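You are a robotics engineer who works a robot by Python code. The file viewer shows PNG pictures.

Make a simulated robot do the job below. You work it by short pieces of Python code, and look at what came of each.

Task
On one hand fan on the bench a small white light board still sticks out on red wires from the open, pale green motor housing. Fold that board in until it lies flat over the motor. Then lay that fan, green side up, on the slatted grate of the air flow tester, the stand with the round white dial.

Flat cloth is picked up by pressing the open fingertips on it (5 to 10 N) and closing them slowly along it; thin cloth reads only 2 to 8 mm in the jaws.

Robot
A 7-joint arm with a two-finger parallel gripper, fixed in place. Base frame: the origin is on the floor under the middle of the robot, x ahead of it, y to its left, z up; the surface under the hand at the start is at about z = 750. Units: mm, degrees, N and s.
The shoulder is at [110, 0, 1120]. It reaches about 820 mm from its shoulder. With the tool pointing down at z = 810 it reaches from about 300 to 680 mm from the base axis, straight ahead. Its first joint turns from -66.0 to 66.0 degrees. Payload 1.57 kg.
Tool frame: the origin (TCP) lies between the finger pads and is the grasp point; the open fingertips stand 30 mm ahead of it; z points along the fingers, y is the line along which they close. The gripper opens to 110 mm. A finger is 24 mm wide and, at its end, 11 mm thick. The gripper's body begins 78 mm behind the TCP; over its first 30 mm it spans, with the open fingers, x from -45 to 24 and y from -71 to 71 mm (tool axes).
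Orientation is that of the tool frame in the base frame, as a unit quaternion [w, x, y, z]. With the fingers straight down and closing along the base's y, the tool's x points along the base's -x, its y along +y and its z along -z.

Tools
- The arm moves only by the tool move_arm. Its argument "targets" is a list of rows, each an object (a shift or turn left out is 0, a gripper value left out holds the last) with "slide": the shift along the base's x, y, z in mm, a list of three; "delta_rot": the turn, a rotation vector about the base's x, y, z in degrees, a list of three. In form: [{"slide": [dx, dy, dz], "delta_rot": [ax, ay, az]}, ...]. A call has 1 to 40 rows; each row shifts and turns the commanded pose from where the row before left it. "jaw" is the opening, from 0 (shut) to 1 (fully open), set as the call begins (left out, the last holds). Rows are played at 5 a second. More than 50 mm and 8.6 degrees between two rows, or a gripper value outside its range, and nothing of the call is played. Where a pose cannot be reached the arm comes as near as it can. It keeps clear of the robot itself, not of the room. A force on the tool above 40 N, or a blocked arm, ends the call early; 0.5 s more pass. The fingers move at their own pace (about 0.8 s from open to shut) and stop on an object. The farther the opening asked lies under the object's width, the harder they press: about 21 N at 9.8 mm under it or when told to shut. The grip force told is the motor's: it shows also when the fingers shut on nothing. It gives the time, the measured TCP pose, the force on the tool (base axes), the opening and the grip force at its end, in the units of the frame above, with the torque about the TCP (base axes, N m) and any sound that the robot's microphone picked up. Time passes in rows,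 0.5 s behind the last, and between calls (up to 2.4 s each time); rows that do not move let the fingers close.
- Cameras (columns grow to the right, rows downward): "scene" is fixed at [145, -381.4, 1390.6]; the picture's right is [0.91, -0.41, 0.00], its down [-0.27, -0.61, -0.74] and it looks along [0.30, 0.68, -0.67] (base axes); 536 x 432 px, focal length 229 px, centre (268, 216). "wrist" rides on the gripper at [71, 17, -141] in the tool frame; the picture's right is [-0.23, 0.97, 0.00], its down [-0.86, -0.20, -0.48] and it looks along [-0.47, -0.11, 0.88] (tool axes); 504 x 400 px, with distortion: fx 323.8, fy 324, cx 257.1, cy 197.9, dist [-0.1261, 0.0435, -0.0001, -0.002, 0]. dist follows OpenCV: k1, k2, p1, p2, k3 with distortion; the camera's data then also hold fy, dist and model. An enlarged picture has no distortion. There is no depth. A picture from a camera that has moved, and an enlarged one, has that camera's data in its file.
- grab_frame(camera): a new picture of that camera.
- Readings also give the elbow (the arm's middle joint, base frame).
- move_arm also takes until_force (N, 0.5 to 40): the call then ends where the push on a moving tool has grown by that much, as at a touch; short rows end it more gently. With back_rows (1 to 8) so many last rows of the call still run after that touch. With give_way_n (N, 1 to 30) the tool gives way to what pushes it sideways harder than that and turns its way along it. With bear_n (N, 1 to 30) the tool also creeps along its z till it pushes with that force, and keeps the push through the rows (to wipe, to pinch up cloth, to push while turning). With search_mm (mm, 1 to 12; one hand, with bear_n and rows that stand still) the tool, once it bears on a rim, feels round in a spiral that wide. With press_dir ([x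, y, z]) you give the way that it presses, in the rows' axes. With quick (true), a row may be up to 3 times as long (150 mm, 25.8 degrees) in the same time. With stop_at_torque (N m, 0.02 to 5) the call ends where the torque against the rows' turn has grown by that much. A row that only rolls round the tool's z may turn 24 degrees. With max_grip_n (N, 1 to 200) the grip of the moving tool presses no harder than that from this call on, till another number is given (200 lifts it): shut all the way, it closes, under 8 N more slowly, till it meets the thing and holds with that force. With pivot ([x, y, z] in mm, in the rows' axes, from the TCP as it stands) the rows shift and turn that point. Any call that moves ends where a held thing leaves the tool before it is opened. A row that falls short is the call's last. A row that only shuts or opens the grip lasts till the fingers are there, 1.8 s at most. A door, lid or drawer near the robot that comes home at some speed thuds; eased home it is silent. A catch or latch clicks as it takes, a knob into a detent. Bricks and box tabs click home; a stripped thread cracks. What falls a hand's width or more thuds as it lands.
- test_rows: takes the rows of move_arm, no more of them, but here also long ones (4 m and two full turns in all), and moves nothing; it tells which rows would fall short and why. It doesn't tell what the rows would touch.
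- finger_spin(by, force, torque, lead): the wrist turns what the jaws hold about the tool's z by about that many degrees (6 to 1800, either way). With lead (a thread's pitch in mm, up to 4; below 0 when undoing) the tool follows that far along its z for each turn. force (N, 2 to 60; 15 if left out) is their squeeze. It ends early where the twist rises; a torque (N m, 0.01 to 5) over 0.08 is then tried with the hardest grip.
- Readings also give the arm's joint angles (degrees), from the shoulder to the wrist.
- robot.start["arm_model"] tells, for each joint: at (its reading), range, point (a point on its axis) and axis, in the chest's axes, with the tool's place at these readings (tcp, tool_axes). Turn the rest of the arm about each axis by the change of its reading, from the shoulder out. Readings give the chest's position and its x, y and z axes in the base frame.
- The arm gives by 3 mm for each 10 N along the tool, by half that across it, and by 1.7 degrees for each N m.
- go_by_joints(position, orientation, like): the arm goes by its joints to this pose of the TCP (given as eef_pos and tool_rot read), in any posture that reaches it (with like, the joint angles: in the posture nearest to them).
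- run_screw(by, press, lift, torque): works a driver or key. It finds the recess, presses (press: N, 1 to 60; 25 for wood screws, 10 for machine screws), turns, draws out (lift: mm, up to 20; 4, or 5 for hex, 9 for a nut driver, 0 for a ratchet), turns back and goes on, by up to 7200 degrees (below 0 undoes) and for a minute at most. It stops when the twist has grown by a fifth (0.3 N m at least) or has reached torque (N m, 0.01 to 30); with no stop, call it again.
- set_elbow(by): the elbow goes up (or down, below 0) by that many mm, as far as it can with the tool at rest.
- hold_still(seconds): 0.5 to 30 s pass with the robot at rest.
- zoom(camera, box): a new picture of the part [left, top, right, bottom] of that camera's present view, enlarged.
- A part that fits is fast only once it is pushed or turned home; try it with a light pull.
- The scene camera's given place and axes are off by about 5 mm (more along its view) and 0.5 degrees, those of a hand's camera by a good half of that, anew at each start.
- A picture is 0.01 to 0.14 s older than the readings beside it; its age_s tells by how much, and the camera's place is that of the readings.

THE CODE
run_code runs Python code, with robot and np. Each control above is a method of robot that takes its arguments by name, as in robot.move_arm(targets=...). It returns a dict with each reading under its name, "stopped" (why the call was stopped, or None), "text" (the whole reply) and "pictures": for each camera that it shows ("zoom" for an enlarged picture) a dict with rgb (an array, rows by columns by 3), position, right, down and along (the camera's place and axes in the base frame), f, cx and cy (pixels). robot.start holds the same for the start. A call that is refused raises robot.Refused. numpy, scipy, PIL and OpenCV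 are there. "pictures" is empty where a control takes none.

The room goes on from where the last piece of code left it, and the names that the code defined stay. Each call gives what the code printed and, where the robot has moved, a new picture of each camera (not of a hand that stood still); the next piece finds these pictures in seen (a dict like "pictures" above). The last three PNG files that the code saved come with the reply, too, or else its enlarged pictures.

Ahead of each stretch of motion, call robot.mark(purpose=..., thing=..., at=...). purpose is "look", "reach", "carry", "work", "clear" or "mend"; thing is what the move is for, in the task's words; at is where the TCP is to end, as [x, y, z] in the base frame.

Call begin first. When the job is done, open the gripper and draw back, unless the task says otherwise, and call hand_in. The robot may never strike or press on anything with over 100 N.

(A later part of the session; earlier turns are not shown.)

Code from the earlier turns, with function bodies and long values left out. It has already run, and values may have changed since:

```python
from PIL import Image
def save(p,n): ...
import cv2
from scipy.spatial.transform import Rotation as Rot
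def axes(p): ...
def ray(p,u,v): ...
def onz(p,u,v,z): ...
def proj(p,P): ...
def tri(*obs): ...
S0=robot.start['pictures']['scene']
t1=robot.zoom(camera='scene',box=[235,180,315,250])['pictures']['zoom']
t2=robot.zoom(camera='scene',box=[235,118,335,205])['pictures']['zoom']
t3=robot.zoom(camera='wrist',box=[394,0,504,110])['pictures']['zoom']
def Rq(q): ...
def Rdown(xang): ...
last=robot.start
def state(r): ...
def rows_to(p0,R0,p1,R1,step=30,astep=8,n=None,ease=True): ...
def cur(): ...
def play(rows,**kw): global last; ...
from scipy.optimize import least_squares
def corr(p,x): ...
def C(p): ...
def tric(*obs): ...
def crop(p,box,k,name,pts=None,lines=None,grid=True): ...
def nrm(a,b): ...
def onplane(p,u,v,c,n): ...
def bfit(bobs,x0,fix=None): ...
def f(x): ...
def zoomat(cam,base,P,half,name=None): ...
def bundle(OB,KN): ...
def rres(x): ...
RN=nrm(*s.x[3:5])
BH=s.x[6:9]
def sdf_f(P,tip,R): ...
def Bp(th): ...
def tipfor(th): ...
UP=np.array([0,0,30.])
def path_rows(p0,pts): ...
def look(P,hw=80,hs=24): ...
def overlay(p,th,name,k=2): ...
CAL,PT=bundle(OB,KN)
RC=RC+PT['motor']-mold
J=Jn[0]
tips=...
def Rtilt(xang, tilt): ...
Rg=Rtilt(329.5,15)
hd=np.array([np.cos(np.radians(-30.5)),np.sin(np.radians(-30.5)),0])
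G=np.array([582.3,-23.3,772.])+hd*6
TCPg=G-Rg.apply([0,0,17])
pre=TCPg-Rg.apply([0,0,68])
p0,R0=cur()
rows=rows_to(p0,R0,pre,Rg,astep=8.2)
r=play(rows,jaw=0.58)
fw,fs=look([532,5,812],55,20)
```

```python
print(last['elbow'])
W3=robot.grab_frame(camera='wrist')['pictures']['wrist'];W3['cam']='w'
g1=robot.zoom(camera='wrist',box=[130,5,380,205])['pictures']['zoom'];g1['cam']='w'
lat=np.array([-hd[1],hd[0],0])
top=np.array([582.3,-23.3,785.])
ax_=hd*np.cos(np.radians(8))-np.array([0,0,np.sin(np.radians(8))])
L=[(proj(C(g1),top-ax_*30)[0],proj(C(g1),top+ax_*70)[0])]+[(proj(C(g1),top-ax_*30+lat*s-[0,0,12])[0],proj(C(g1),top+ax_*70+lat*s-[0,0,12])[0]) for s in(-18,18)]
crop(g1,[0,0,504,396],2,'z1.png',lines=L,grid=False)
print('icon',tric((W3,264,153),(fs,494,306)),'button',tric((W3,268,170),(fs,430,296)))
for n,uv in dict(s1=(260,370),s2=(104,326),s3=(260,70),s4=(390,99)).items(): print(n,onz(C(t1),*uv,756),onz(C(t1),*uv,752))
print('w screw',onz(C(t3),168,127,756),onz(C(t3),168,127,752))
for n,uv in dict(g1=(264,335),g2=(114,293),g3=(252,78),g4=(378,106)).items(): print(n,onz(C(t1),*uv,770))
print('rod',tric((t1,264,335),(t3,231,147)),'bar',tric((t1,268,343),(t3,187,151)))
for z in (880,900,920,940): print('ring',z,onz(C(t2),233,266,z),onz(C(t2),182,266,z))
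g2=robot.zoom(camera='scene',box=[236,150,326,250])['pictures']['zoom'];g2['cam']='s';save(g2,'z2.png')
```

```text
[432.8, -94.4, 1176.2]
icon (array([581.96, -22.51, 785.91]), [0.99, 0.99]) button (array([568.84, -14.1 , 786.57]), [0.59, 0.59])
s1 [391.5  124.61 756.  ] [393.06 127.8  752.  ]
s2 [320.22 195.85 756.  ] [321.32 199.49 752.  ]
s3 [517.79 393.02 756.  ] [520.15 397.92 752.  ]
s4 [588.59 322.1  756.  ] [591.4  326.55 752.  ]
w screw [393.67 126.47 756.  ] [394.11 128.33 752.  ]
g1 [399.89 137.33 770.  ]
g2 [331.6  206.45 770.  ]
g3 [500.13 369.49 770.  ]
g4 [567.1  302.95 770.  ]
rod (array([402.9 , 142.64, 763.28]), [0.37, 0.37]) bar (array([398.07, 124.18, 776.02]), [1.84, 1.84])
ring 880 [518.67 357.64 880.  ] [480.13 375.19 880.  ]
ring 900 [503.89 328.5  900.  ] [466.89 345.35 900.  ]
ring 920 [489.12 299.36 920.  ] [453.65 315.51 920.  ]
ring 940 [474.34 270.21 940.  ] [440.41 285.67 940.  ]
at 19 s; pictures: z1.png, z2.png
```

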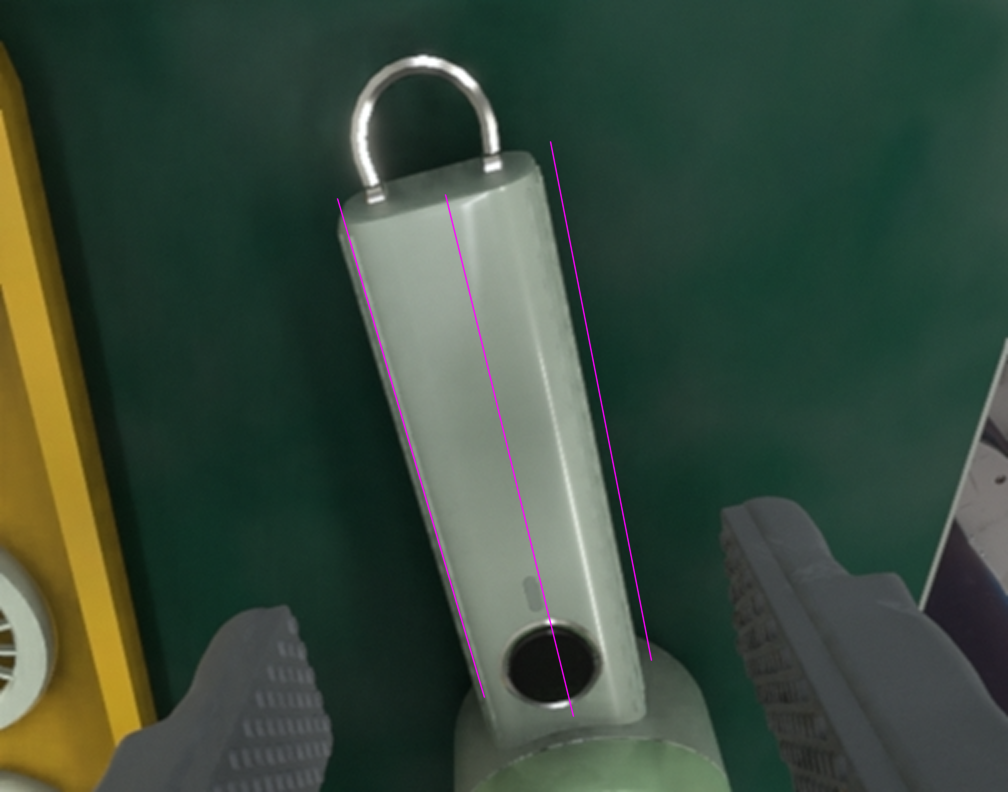

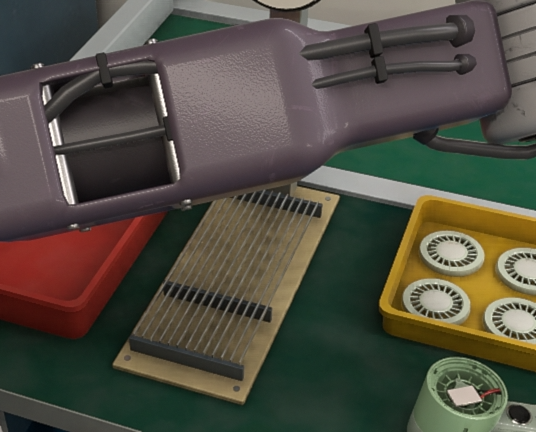

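```python
TCPg2=TCPg+lat*1.3+[0,0,-1]
p0,R0=cur()
r=play(rows_to(p0,R0,TCPg2,Rg,step=14))
r=play([dict(slide=[0,0,0],delta_rot=[0,0,0])]*2,jaw=0.0)
h1=zoomat('scene',S0,[575,-20,790],35,'z1.png')
```

```text
t 20.6 pos [591.5 -28.  788. ] F [-1.1  0.  -0.4] T [-0.04 -0.02 -0.02] w 64.4 gf 0.1 stop None J [  20.5   82.4   46.5   61.9  -44.5   65.8 -127.5]
t 21.8 pos [592.5 -27.9 788.8] F [-0.1 -0.3 -0.7] T [-0.04  0.02 -0.01] w 32.6 gf 20.8 stop None J [  20.9   82.2   46.5   62.4  -44.3   65.3 -127.5]
at 22 s; pictures: scene, wrist, z1.png
```

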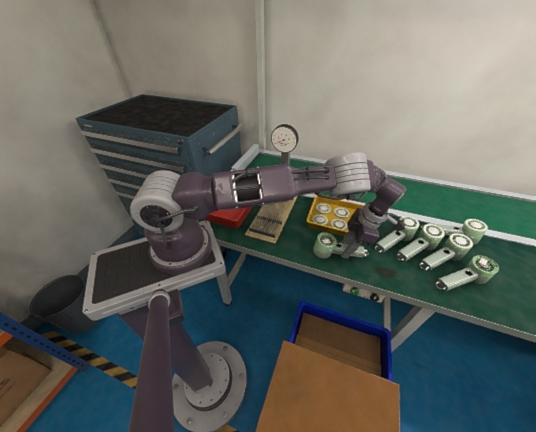

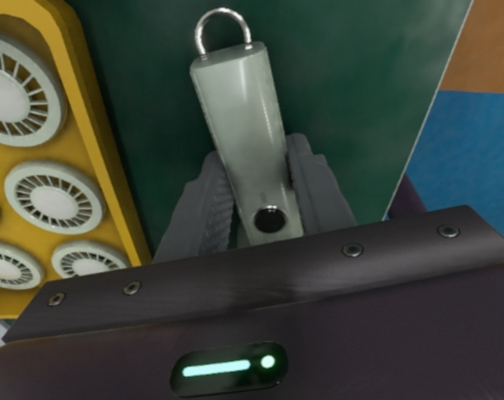

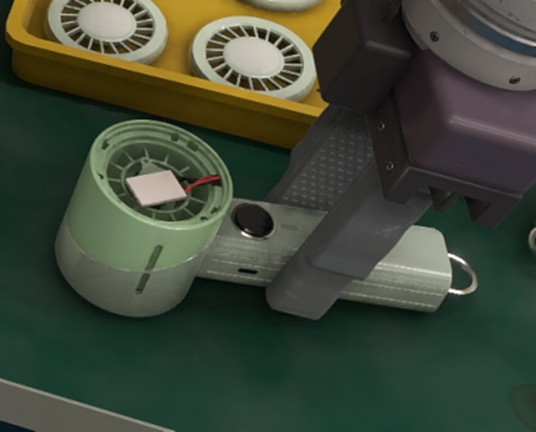

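```python
p0,R0=cur();PG,RG=p0.copy(),R0
Wg=robot.grab_frame(camera='wrist')['pictures']['wrist']
prep=np.array([414,220.5,838.])
ctrl=np.array([p0,p0+[0,0,62],[560,-10,856],[425,105,850],prep])
from math import comb
def bez(c,t): n=len(c)-1;return sum(comb(n,i)*t**i*(1-t)**(n-i)*c[i] for i in range(n+1))
N=22;ts=np.linspace(0,1,N+1);ts=0.5*ts+0.5*(3*ts**2-2*ts**3)
Ps=[bez(ctrl,t) for t in ts]
wy=np.r_[0,0,0,.25,.6,np.ones(N-7),.6,.25];yw=np.r_[0,np.cumsum(wy)]/wy.sum()*-104.5
rows=[dict(slide=(Ps[i+1]-Ps[i]).tolist(),delta_rot=[0,0,float(yw[i+1]-yw[i])]) for i in range(N)]
ring=np.array([[486+39*np.cos(a),293+39*np.sin(a),z] for a in np.radians(np.arange(0,360,5)) for z in (900,912,926)])
def clr(P,R):
    q=R.inv().apply(ring-P);d=np.abs(q-[-10.5,0,-128])-[34.5,71,50];return np.linalg.norm(np.maximum(d,0),axis=1).min()
headT=R0.inv().apply(RC-p0)
for P,y in zip(Ps,yw):
    R=Rot.from_euler('z',y,degrees=True)*R0;print(P,round(y),P+R.apply(headT),round(clr(P,R)))
print(clr(np.array([429,235.5,805]),R))
print(robot.test_rows(targets=rows+[dict(slide=[15,15,-35],delta_rot=[0,0,0])])['text'])
```

```text
[592.5 -27.9 788.8] 0 [529.43   7.64 815.37] 239
[592.37 -27.82 794.96] 0 [529.29   7.72 821.53] 239
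[591.82 -27.49 801.88] 0 [528.74   8.05 828.45] 238
[590.59 -26.71 809.16] 0 [527.51   8.83 835.73] 236
[588.39 -25.24 816.42] -2 [526.31  12.01 842.99] 235
[584.92 -22.8  823.33] -5 [525.41  18.44 849.9 ] 235
[579.89 -19.07 829.64] -12 [525.23  28.41 856.21] 235
[573.08 -13.76 835.15] -18 [523.92  39.4  861.73] 234
[564.35  -6.59 839.76] -24 [521.28  51.6  866.33] 231
[553.69   2.63 843.41] -30 [517.22  65.17 869.98] 225
[541.24  14.01 846.09] -37 [511.81  80.16 872.67] 217
[527.28  27.56 847.88] -43 [505.23  96.52 874.45] 204
[512.23  43.16 848.83] -49 [497.83 114.12 875.4 ] 189
[496.63  60.57 849.07] -55 [490.04 132.67 875.64] 171
[481.09  79.42 848.72] -62 [482.4  151.81 875.29] 152
[466.24  99.26 847.89] -68 [475.43 171.08 874.46] 133
[452.68 119.57 846.71] -74 [469.65 189.95 873.28] 114
[440.91 139.77 845.29] -80 [465.45 207.89 871.86] 97
[431.27 159.3  843.74] -87 [463.08 224.34 870.31] 82
[423.91 177.61 842.15] -93 [462.62 238.79 868.73] 68
[418.77 194.2  840.62] -99 [463.93 250.79 867.19] 57
[415.61 208.62 839.21] -103 [464.37 262.14 865.78] 48
[414.  220.5 838. ] -104 [464.21 272.67 864.57] 40
20.296810016563967
every row is in reach
at 22 s; pictures: scene, wrist
```

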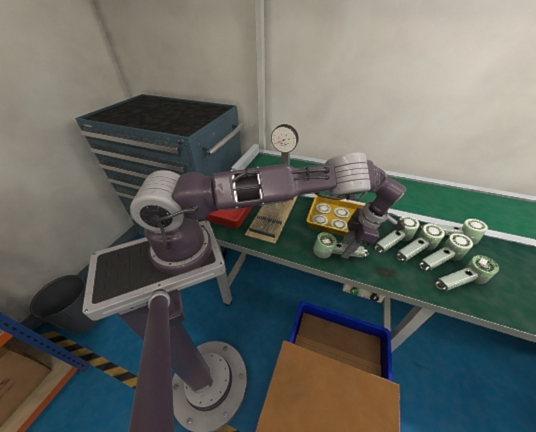

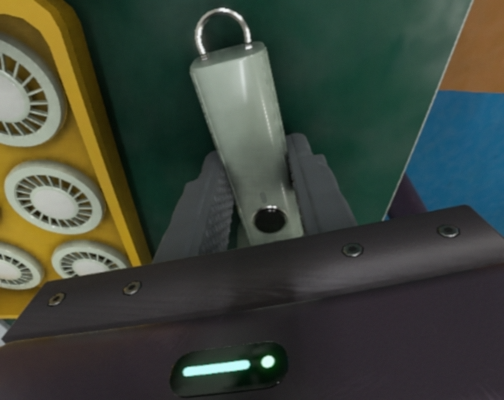

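```python
robot.mark(purpose='carry',thing='hand fan',at=[429,235,805])
r=play(rows);print(r['elbow'])
k1=robot.zoom(camera='scene',box=[232,150,332,250])['pictures']['zoom'];k1['cam']='s';save(k1,'z1.png')
W4=robot.grab_frame(camera='wrist')['pictures']['wrist'];W4['cam']='w'
crop(W4,[0,0,504,300],2,'z2.png')
```

```text
t 26.7 pos [413.5 221.3 837.8] F [ 0.8 -0.3 -0.8] T [-0.06  0.03  0.  ] w 32.6 gf 20.5 stop None J [-37.2  51.2   6.5 123.5  21.3 -10.6 -25.7]
[331.2, 168.5, 1312.1]
at 27 s; pictures: scene, wrist, z1.png, z2.png
```

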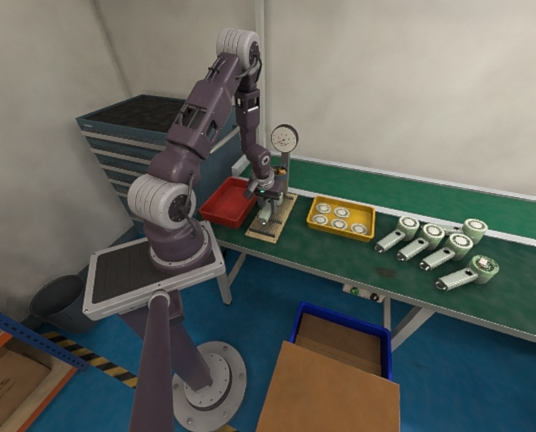

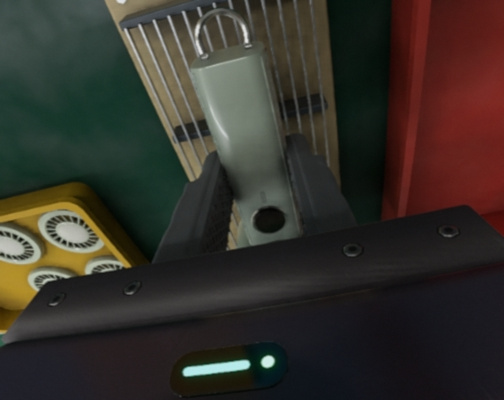

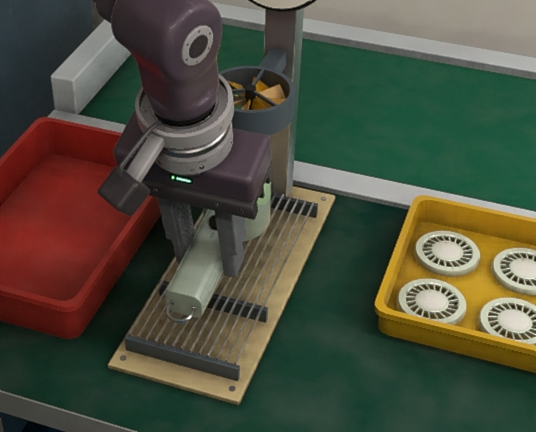

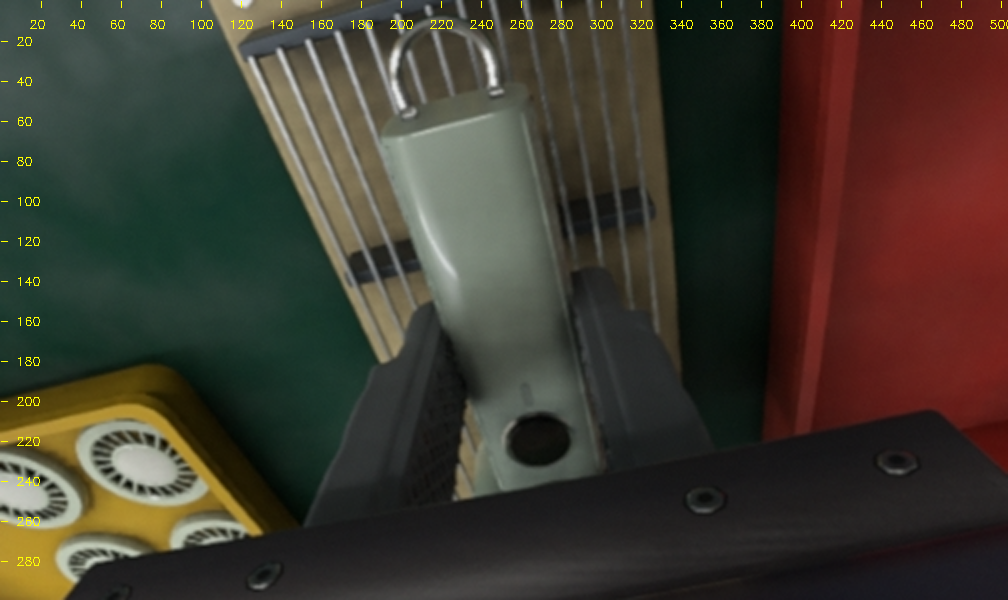

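```python
print('rod',tric((t1,264,335),(t3,231,147),(W4,125,28)),tric((t3,231,147),(W4,125,28)))
print('screw',tric((t1,260,370),(t3,168,127),(W4,121,-1)))
al=np.array([1,1,0])/2**.5;ac=np.array([1,-1,0])/2**.5
for z in (764,770):
    print(z,[(round(onz(C(W4),*uv,z)@al,1),round(onz(C(W4),*uv,z)@ac,1)) for uv in [(125,28),(195,178),(311,0),(328,165),(139,24),(153,19),(168,15)]])
p0,R0=cur();print(p0@al,p0@ac,R0.as_matrix().T)
loopT=RG.inv().apply(onz(C(dict(Wg,cam='w')),221,8,762)-PG);lp=p0+R0.apply(loopT);print('loop',lp,lp@al,lp@ac)
hp=p0+R0.apply(headT);print('head',hp@al,hp@ac, 'ring',np.array([486,293,0])@al)
```

```text
rod (array([399.63, 134.71, 774.47]), [1.54, 2.49, 1.14]) (array([399.76, 134.57, 776.73]), [1.65, 1.65])
screw (array([392.44, 125.14, 756.28]), [1.05, 1.57, 0.7])
764 [(np.float64(378.5), np.float64(191.3)), (np.float64(491.2), np.float64(191.5)), (np.float64(390.2), np.float64(88.9)), (np.float64(506.8), np.float64(90.3)), (np.float64(378.7), np.float64(183.0)), (np.float64(378.4), np.float64(174.5)), (np.float64(378.7), np.float64(165.9))]
770 [(np.float64(377.5), np.float64(189.1)), (np.float64(486.6), np.float64(189.3)), (np.float64(388.8), np.float64(89.9)), (np.float64(501.7), np.float64(91.3)), (np.float64(377.7), np.float64(181.1)), (np.float64(377.4), np.float64(172.9)), (np.float64(377.7), np.float64(164.5))]
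448.8713846972203 135.9059233440544 [[-0.68 -0.68 -0.26]
 [-0.71  0.71  0.  ]
 [ 0.19  0.19 -0.96]]
loop [360.16 170.83 810.73] 375.4657331838923 133.87610441939592
head 521.1539755096168 134.81535168803924 ring 550.8361825443205
at 27 s; pictures: none, as the robot has not moved
```

```python
T=al*472+ac*137
pts=[p0+(np.r_[T[:2],p0[2]]-p0)*a+[0,0,z-p0[2]] for a,z in [(.15,836.5),(.35,834),(.55,831),(.75,828),(.9,824),(1,820),(1,817),(1,814.5),(1,812.5),(1,811),(1,809.5),(1,808),(1,806.5),(1,805),(1,803.5),(1,802)]]
r=play(path_rows(p0,pts),until_force=3.0);print(r['text'])
k1=robot.zoom(camera='scene',box=[236,165,320,249])['pictures']['zoom'];k1['cam']='s';save(k1,'z1.png')
```

```text
t 29.2 pos [431.6 237.3 814. ] F [-0.1 -0.5  0.5] T [-0.03  0.07  0.02] w 32.6 gf 21.1 stop stopped in row 10: the force on the tool changed by as much as was asked; the commanded pose now lies on the row's line, as far along as the tool got J [-39.1  55.9   4.4 116.8  20.9  -8.4 -24.9]
time: 29.2
eef_pos: [431.6, 237.3, 814.0]
tool_rot: [0.124, -0.378, 0.916, 0.048]
ft_force: [-0.1, -0.5, 0.5]
ft_torque: [-0.03, 0.07, 0.02]
grip_width: 32.6
grip_force: 21.1
joint angles: [-39.1, 55.9, 4.4, 116.8, 20.9, -8.4, -24.9]
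elbow: [335.2, 185.6, 1286.3]
joints allow a turn about the tool's z of: [280.0, -220.0]
chest position: [110.2, -0.1, 1120.2]
chest axes: [[1.0, 0.0, 0.0], [0.0, 1.0, 0.0], [0.0, 0.0, 1.0]]
stopped in row 10: the force on the tool changed by as much as was asked; the commanded pose now lies on the row's line, as far along as the tool got
at 29 s; pictures: scene, wrist, z1.png
```

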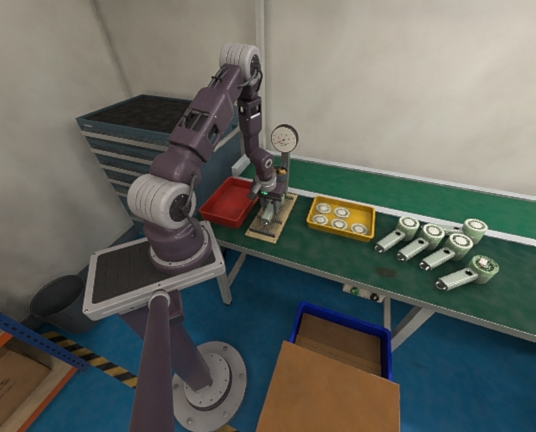

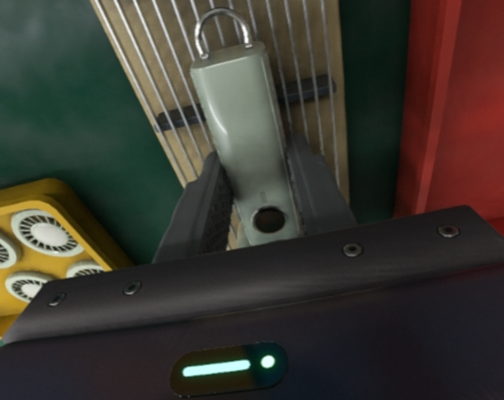

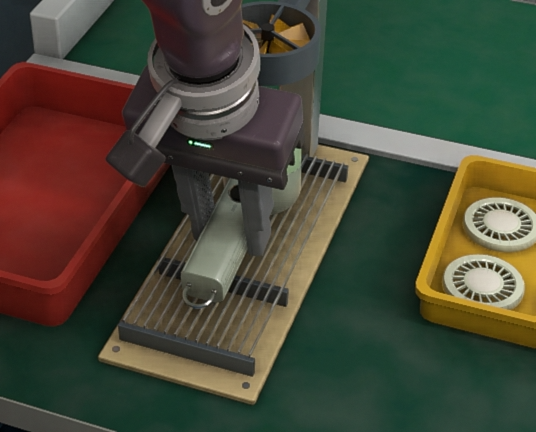

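```python
p0,R0=cur()
end=p0-al*85+[0,0,135]
robot.mark(purpose='clear',thing='hand fan',at=end.round().tolist())
r=play([dict(slide=[0,0,0],delta_rot=[0,0,0])],jaw=0.58)
assert r['grip_width']>55
p0,R0=cur()
c=np.array([p0,p0-R0.apply([0,0,70]),end]);ts=np.linspace(0,1,9)[1:];ts=.4*ts+.6*(3*ts**2-2*ts**3)
rows=path_rows(p0,[bez(c,t) for t in ts])
tr=robot.test_rows(targets=rows)['text'];print(tr)
if 'every row' in tr: r=play(rows)
k1=robot.zoom(camera='scene',box=[236,165,320,249])['pictures']['zoom'];k1['cam']='s';save(k1,'z1.png')
W5=robot.grab_frame(camera='wrist')['pictures']['wrist'];W5['cam']='w'
k2=zoomat('wrist',W5,[445,250,800],90,'z2.png')
```

```text
t 29.9 pos [431.3 235.4 815.4] F [-0.6 -0.5  0. ] T [ 0.   -0.02 -0.01] w 63.4 gf 0.1 stop None J [-39.2  56.    4.3 116.6  20.9  -8.2 -24.8]
every row is in reach
t 31.9 pos [371.5 178.3 949.9] F [ 0.   0.1 -0.1] T [0.02 0.   0.01] w 63.4 gf 0.1 stop None J [-41.4  26.5   0.4 137.3  22.    1.  -25.2]
at 32 s; pictures: scene, wrist, z1.png, z2.png
```

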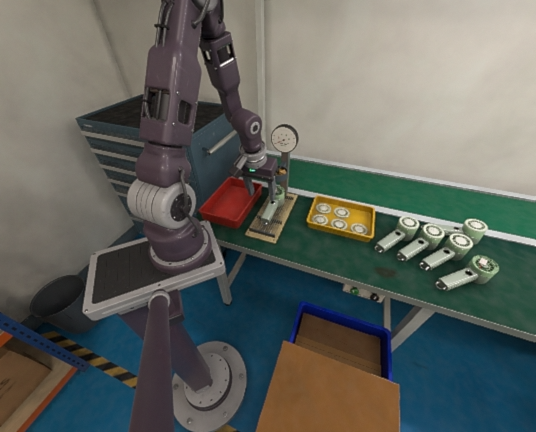

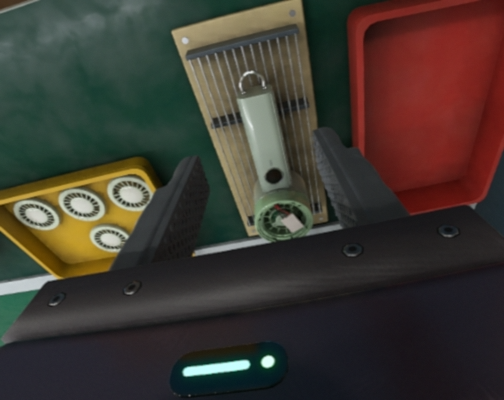

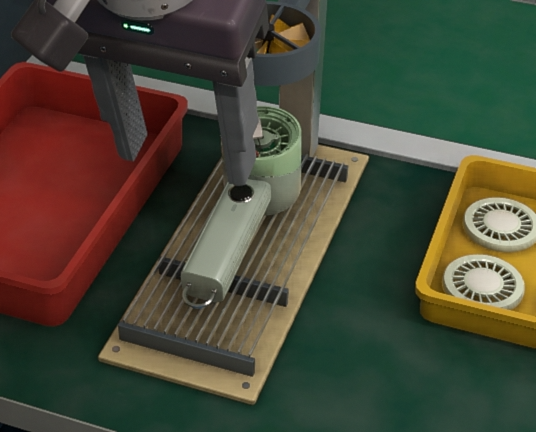

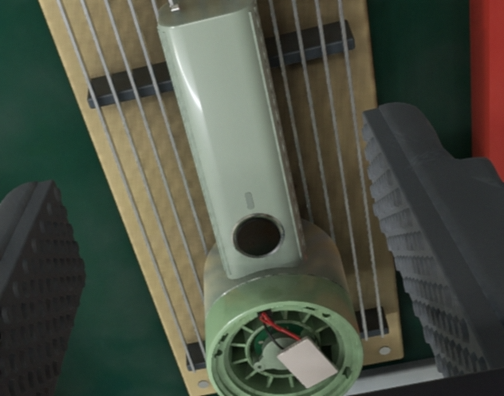

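```python
k3=robot.zoom(camera='wrist',box=[243,183,325,248])['pictures']['zoom'];k3['cam']='w'
crop(k3,[0,0,504,396],2,'z1.png')
S1=robot.grab_frame(camera='scene')['pictures']['scene']
Image.fromarray(cv2.resize(np.vstack([S0['rgb'][115:310,190:520],S1['rgb'][115:310,190:520]]),None,fx=2.5,fy=2.5,interpolation=cv2.INTER_CUBIC)).save('z2.png')
```

```text
at 32 s; pictures: z1.png, z2.png
```

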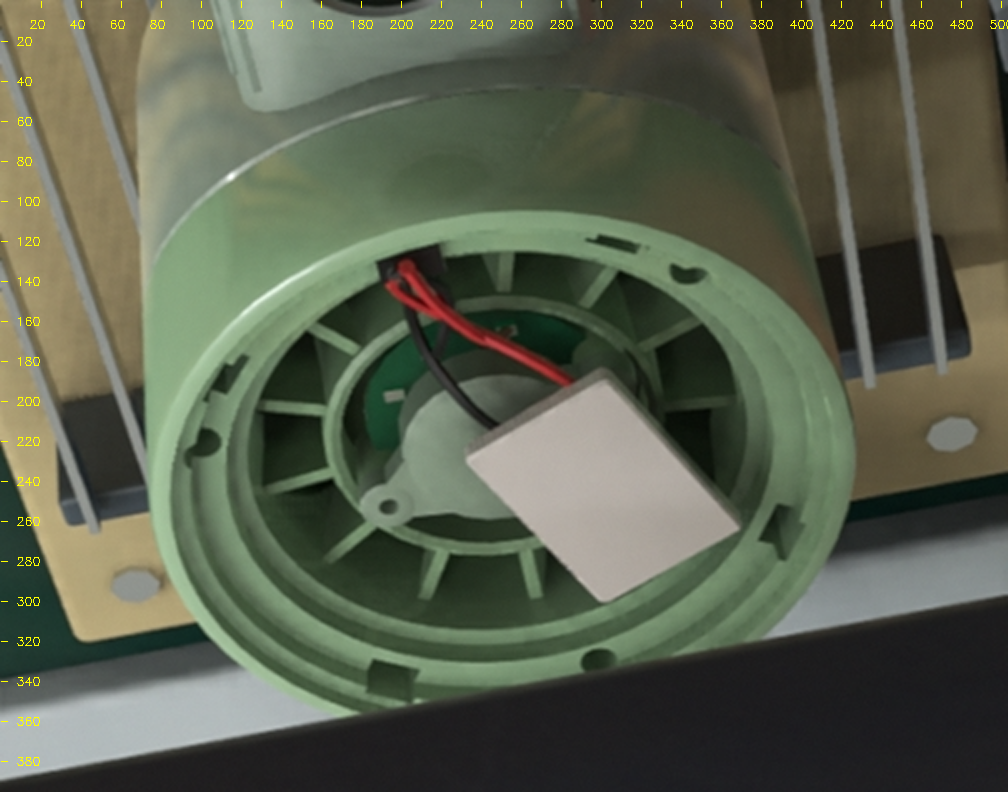

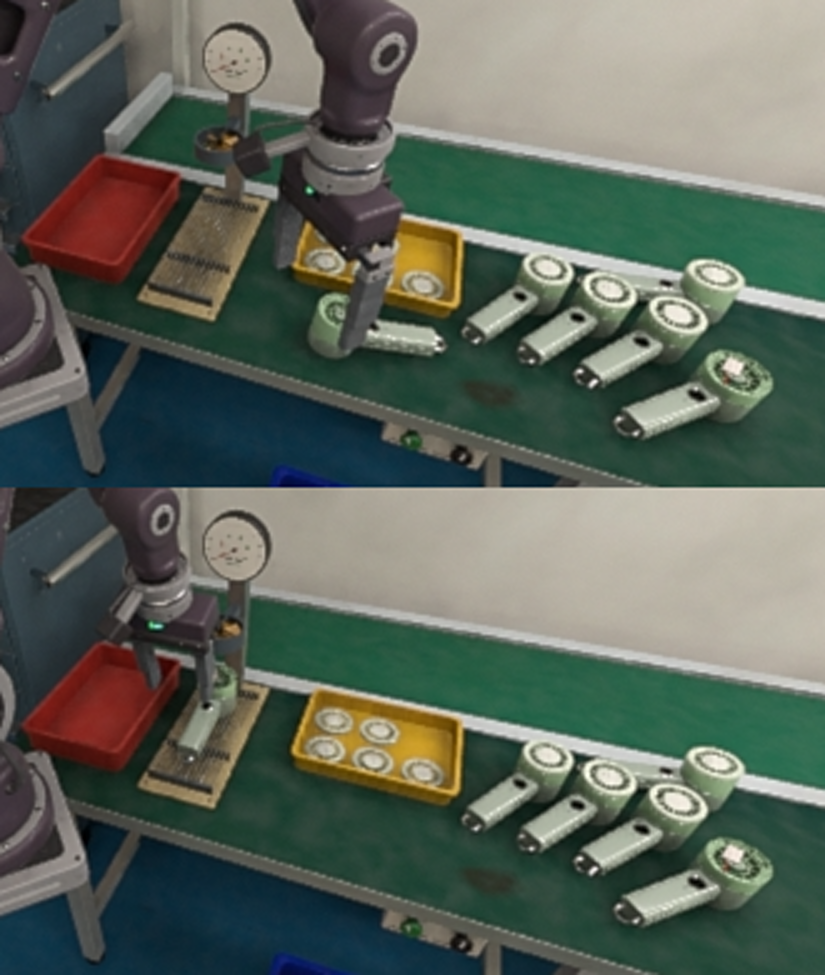

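```python
fo=dict(lugA=(194,252),h1=(299,329),h2=(101,220),h3=(344,135),s2=(196,340),s3=(391,265),s1=(113,189))
def f(x):
    R=Rot.from_rotvec(x[3:6]);r=[]
    for p,k,uv in [(k3,k,uv) for k,uv in fo.items()]+[(k2,'button',(259,235)),(k2,'icon',(249,199))]:
        P=x[:3]+R.apply(PT[k]-RC);o,d=ray(C(p),*uv);r+=list((P-o)-d*((P-o)@d))
    for sg,uv in [((-1,1,1),(301,190)),((-1,-1,1),(233,229)),((1,-1,1),(300,301)),((1,1,1),(370,263))]:
        P=x[:3]+R.apply(J+Bp(x[6]).apply(np.array(sg)*BH+[31,0,0])-RC);o,d=ray(C(k3),*uv);r+=list((P-o)-d*((P-o)@d))
    return r
s=least_squares(f,[481,288,840,0,0,-1.82,215]);print(s.x,np.abs(s.fun).max())
print('board tilt to housing',np.degrees(np.arccos(Bp(s.x[6]).as_matrix()[:,2]@RN)),'fan up',Rot.from_rotvec(s.x[3:6]).apply(RN))
```

```text
[479.68 285.23 842.57  -0.01   0.02  -1.83 224.88] 0.45508860343235824
board tilt to housing 1.8001537005403847 fan up [-0.08 -0.11  0.99]
at 32 s; pictures: none, as the robot has not moved
```

Request:
hand_in()

```text
Handed in.
```

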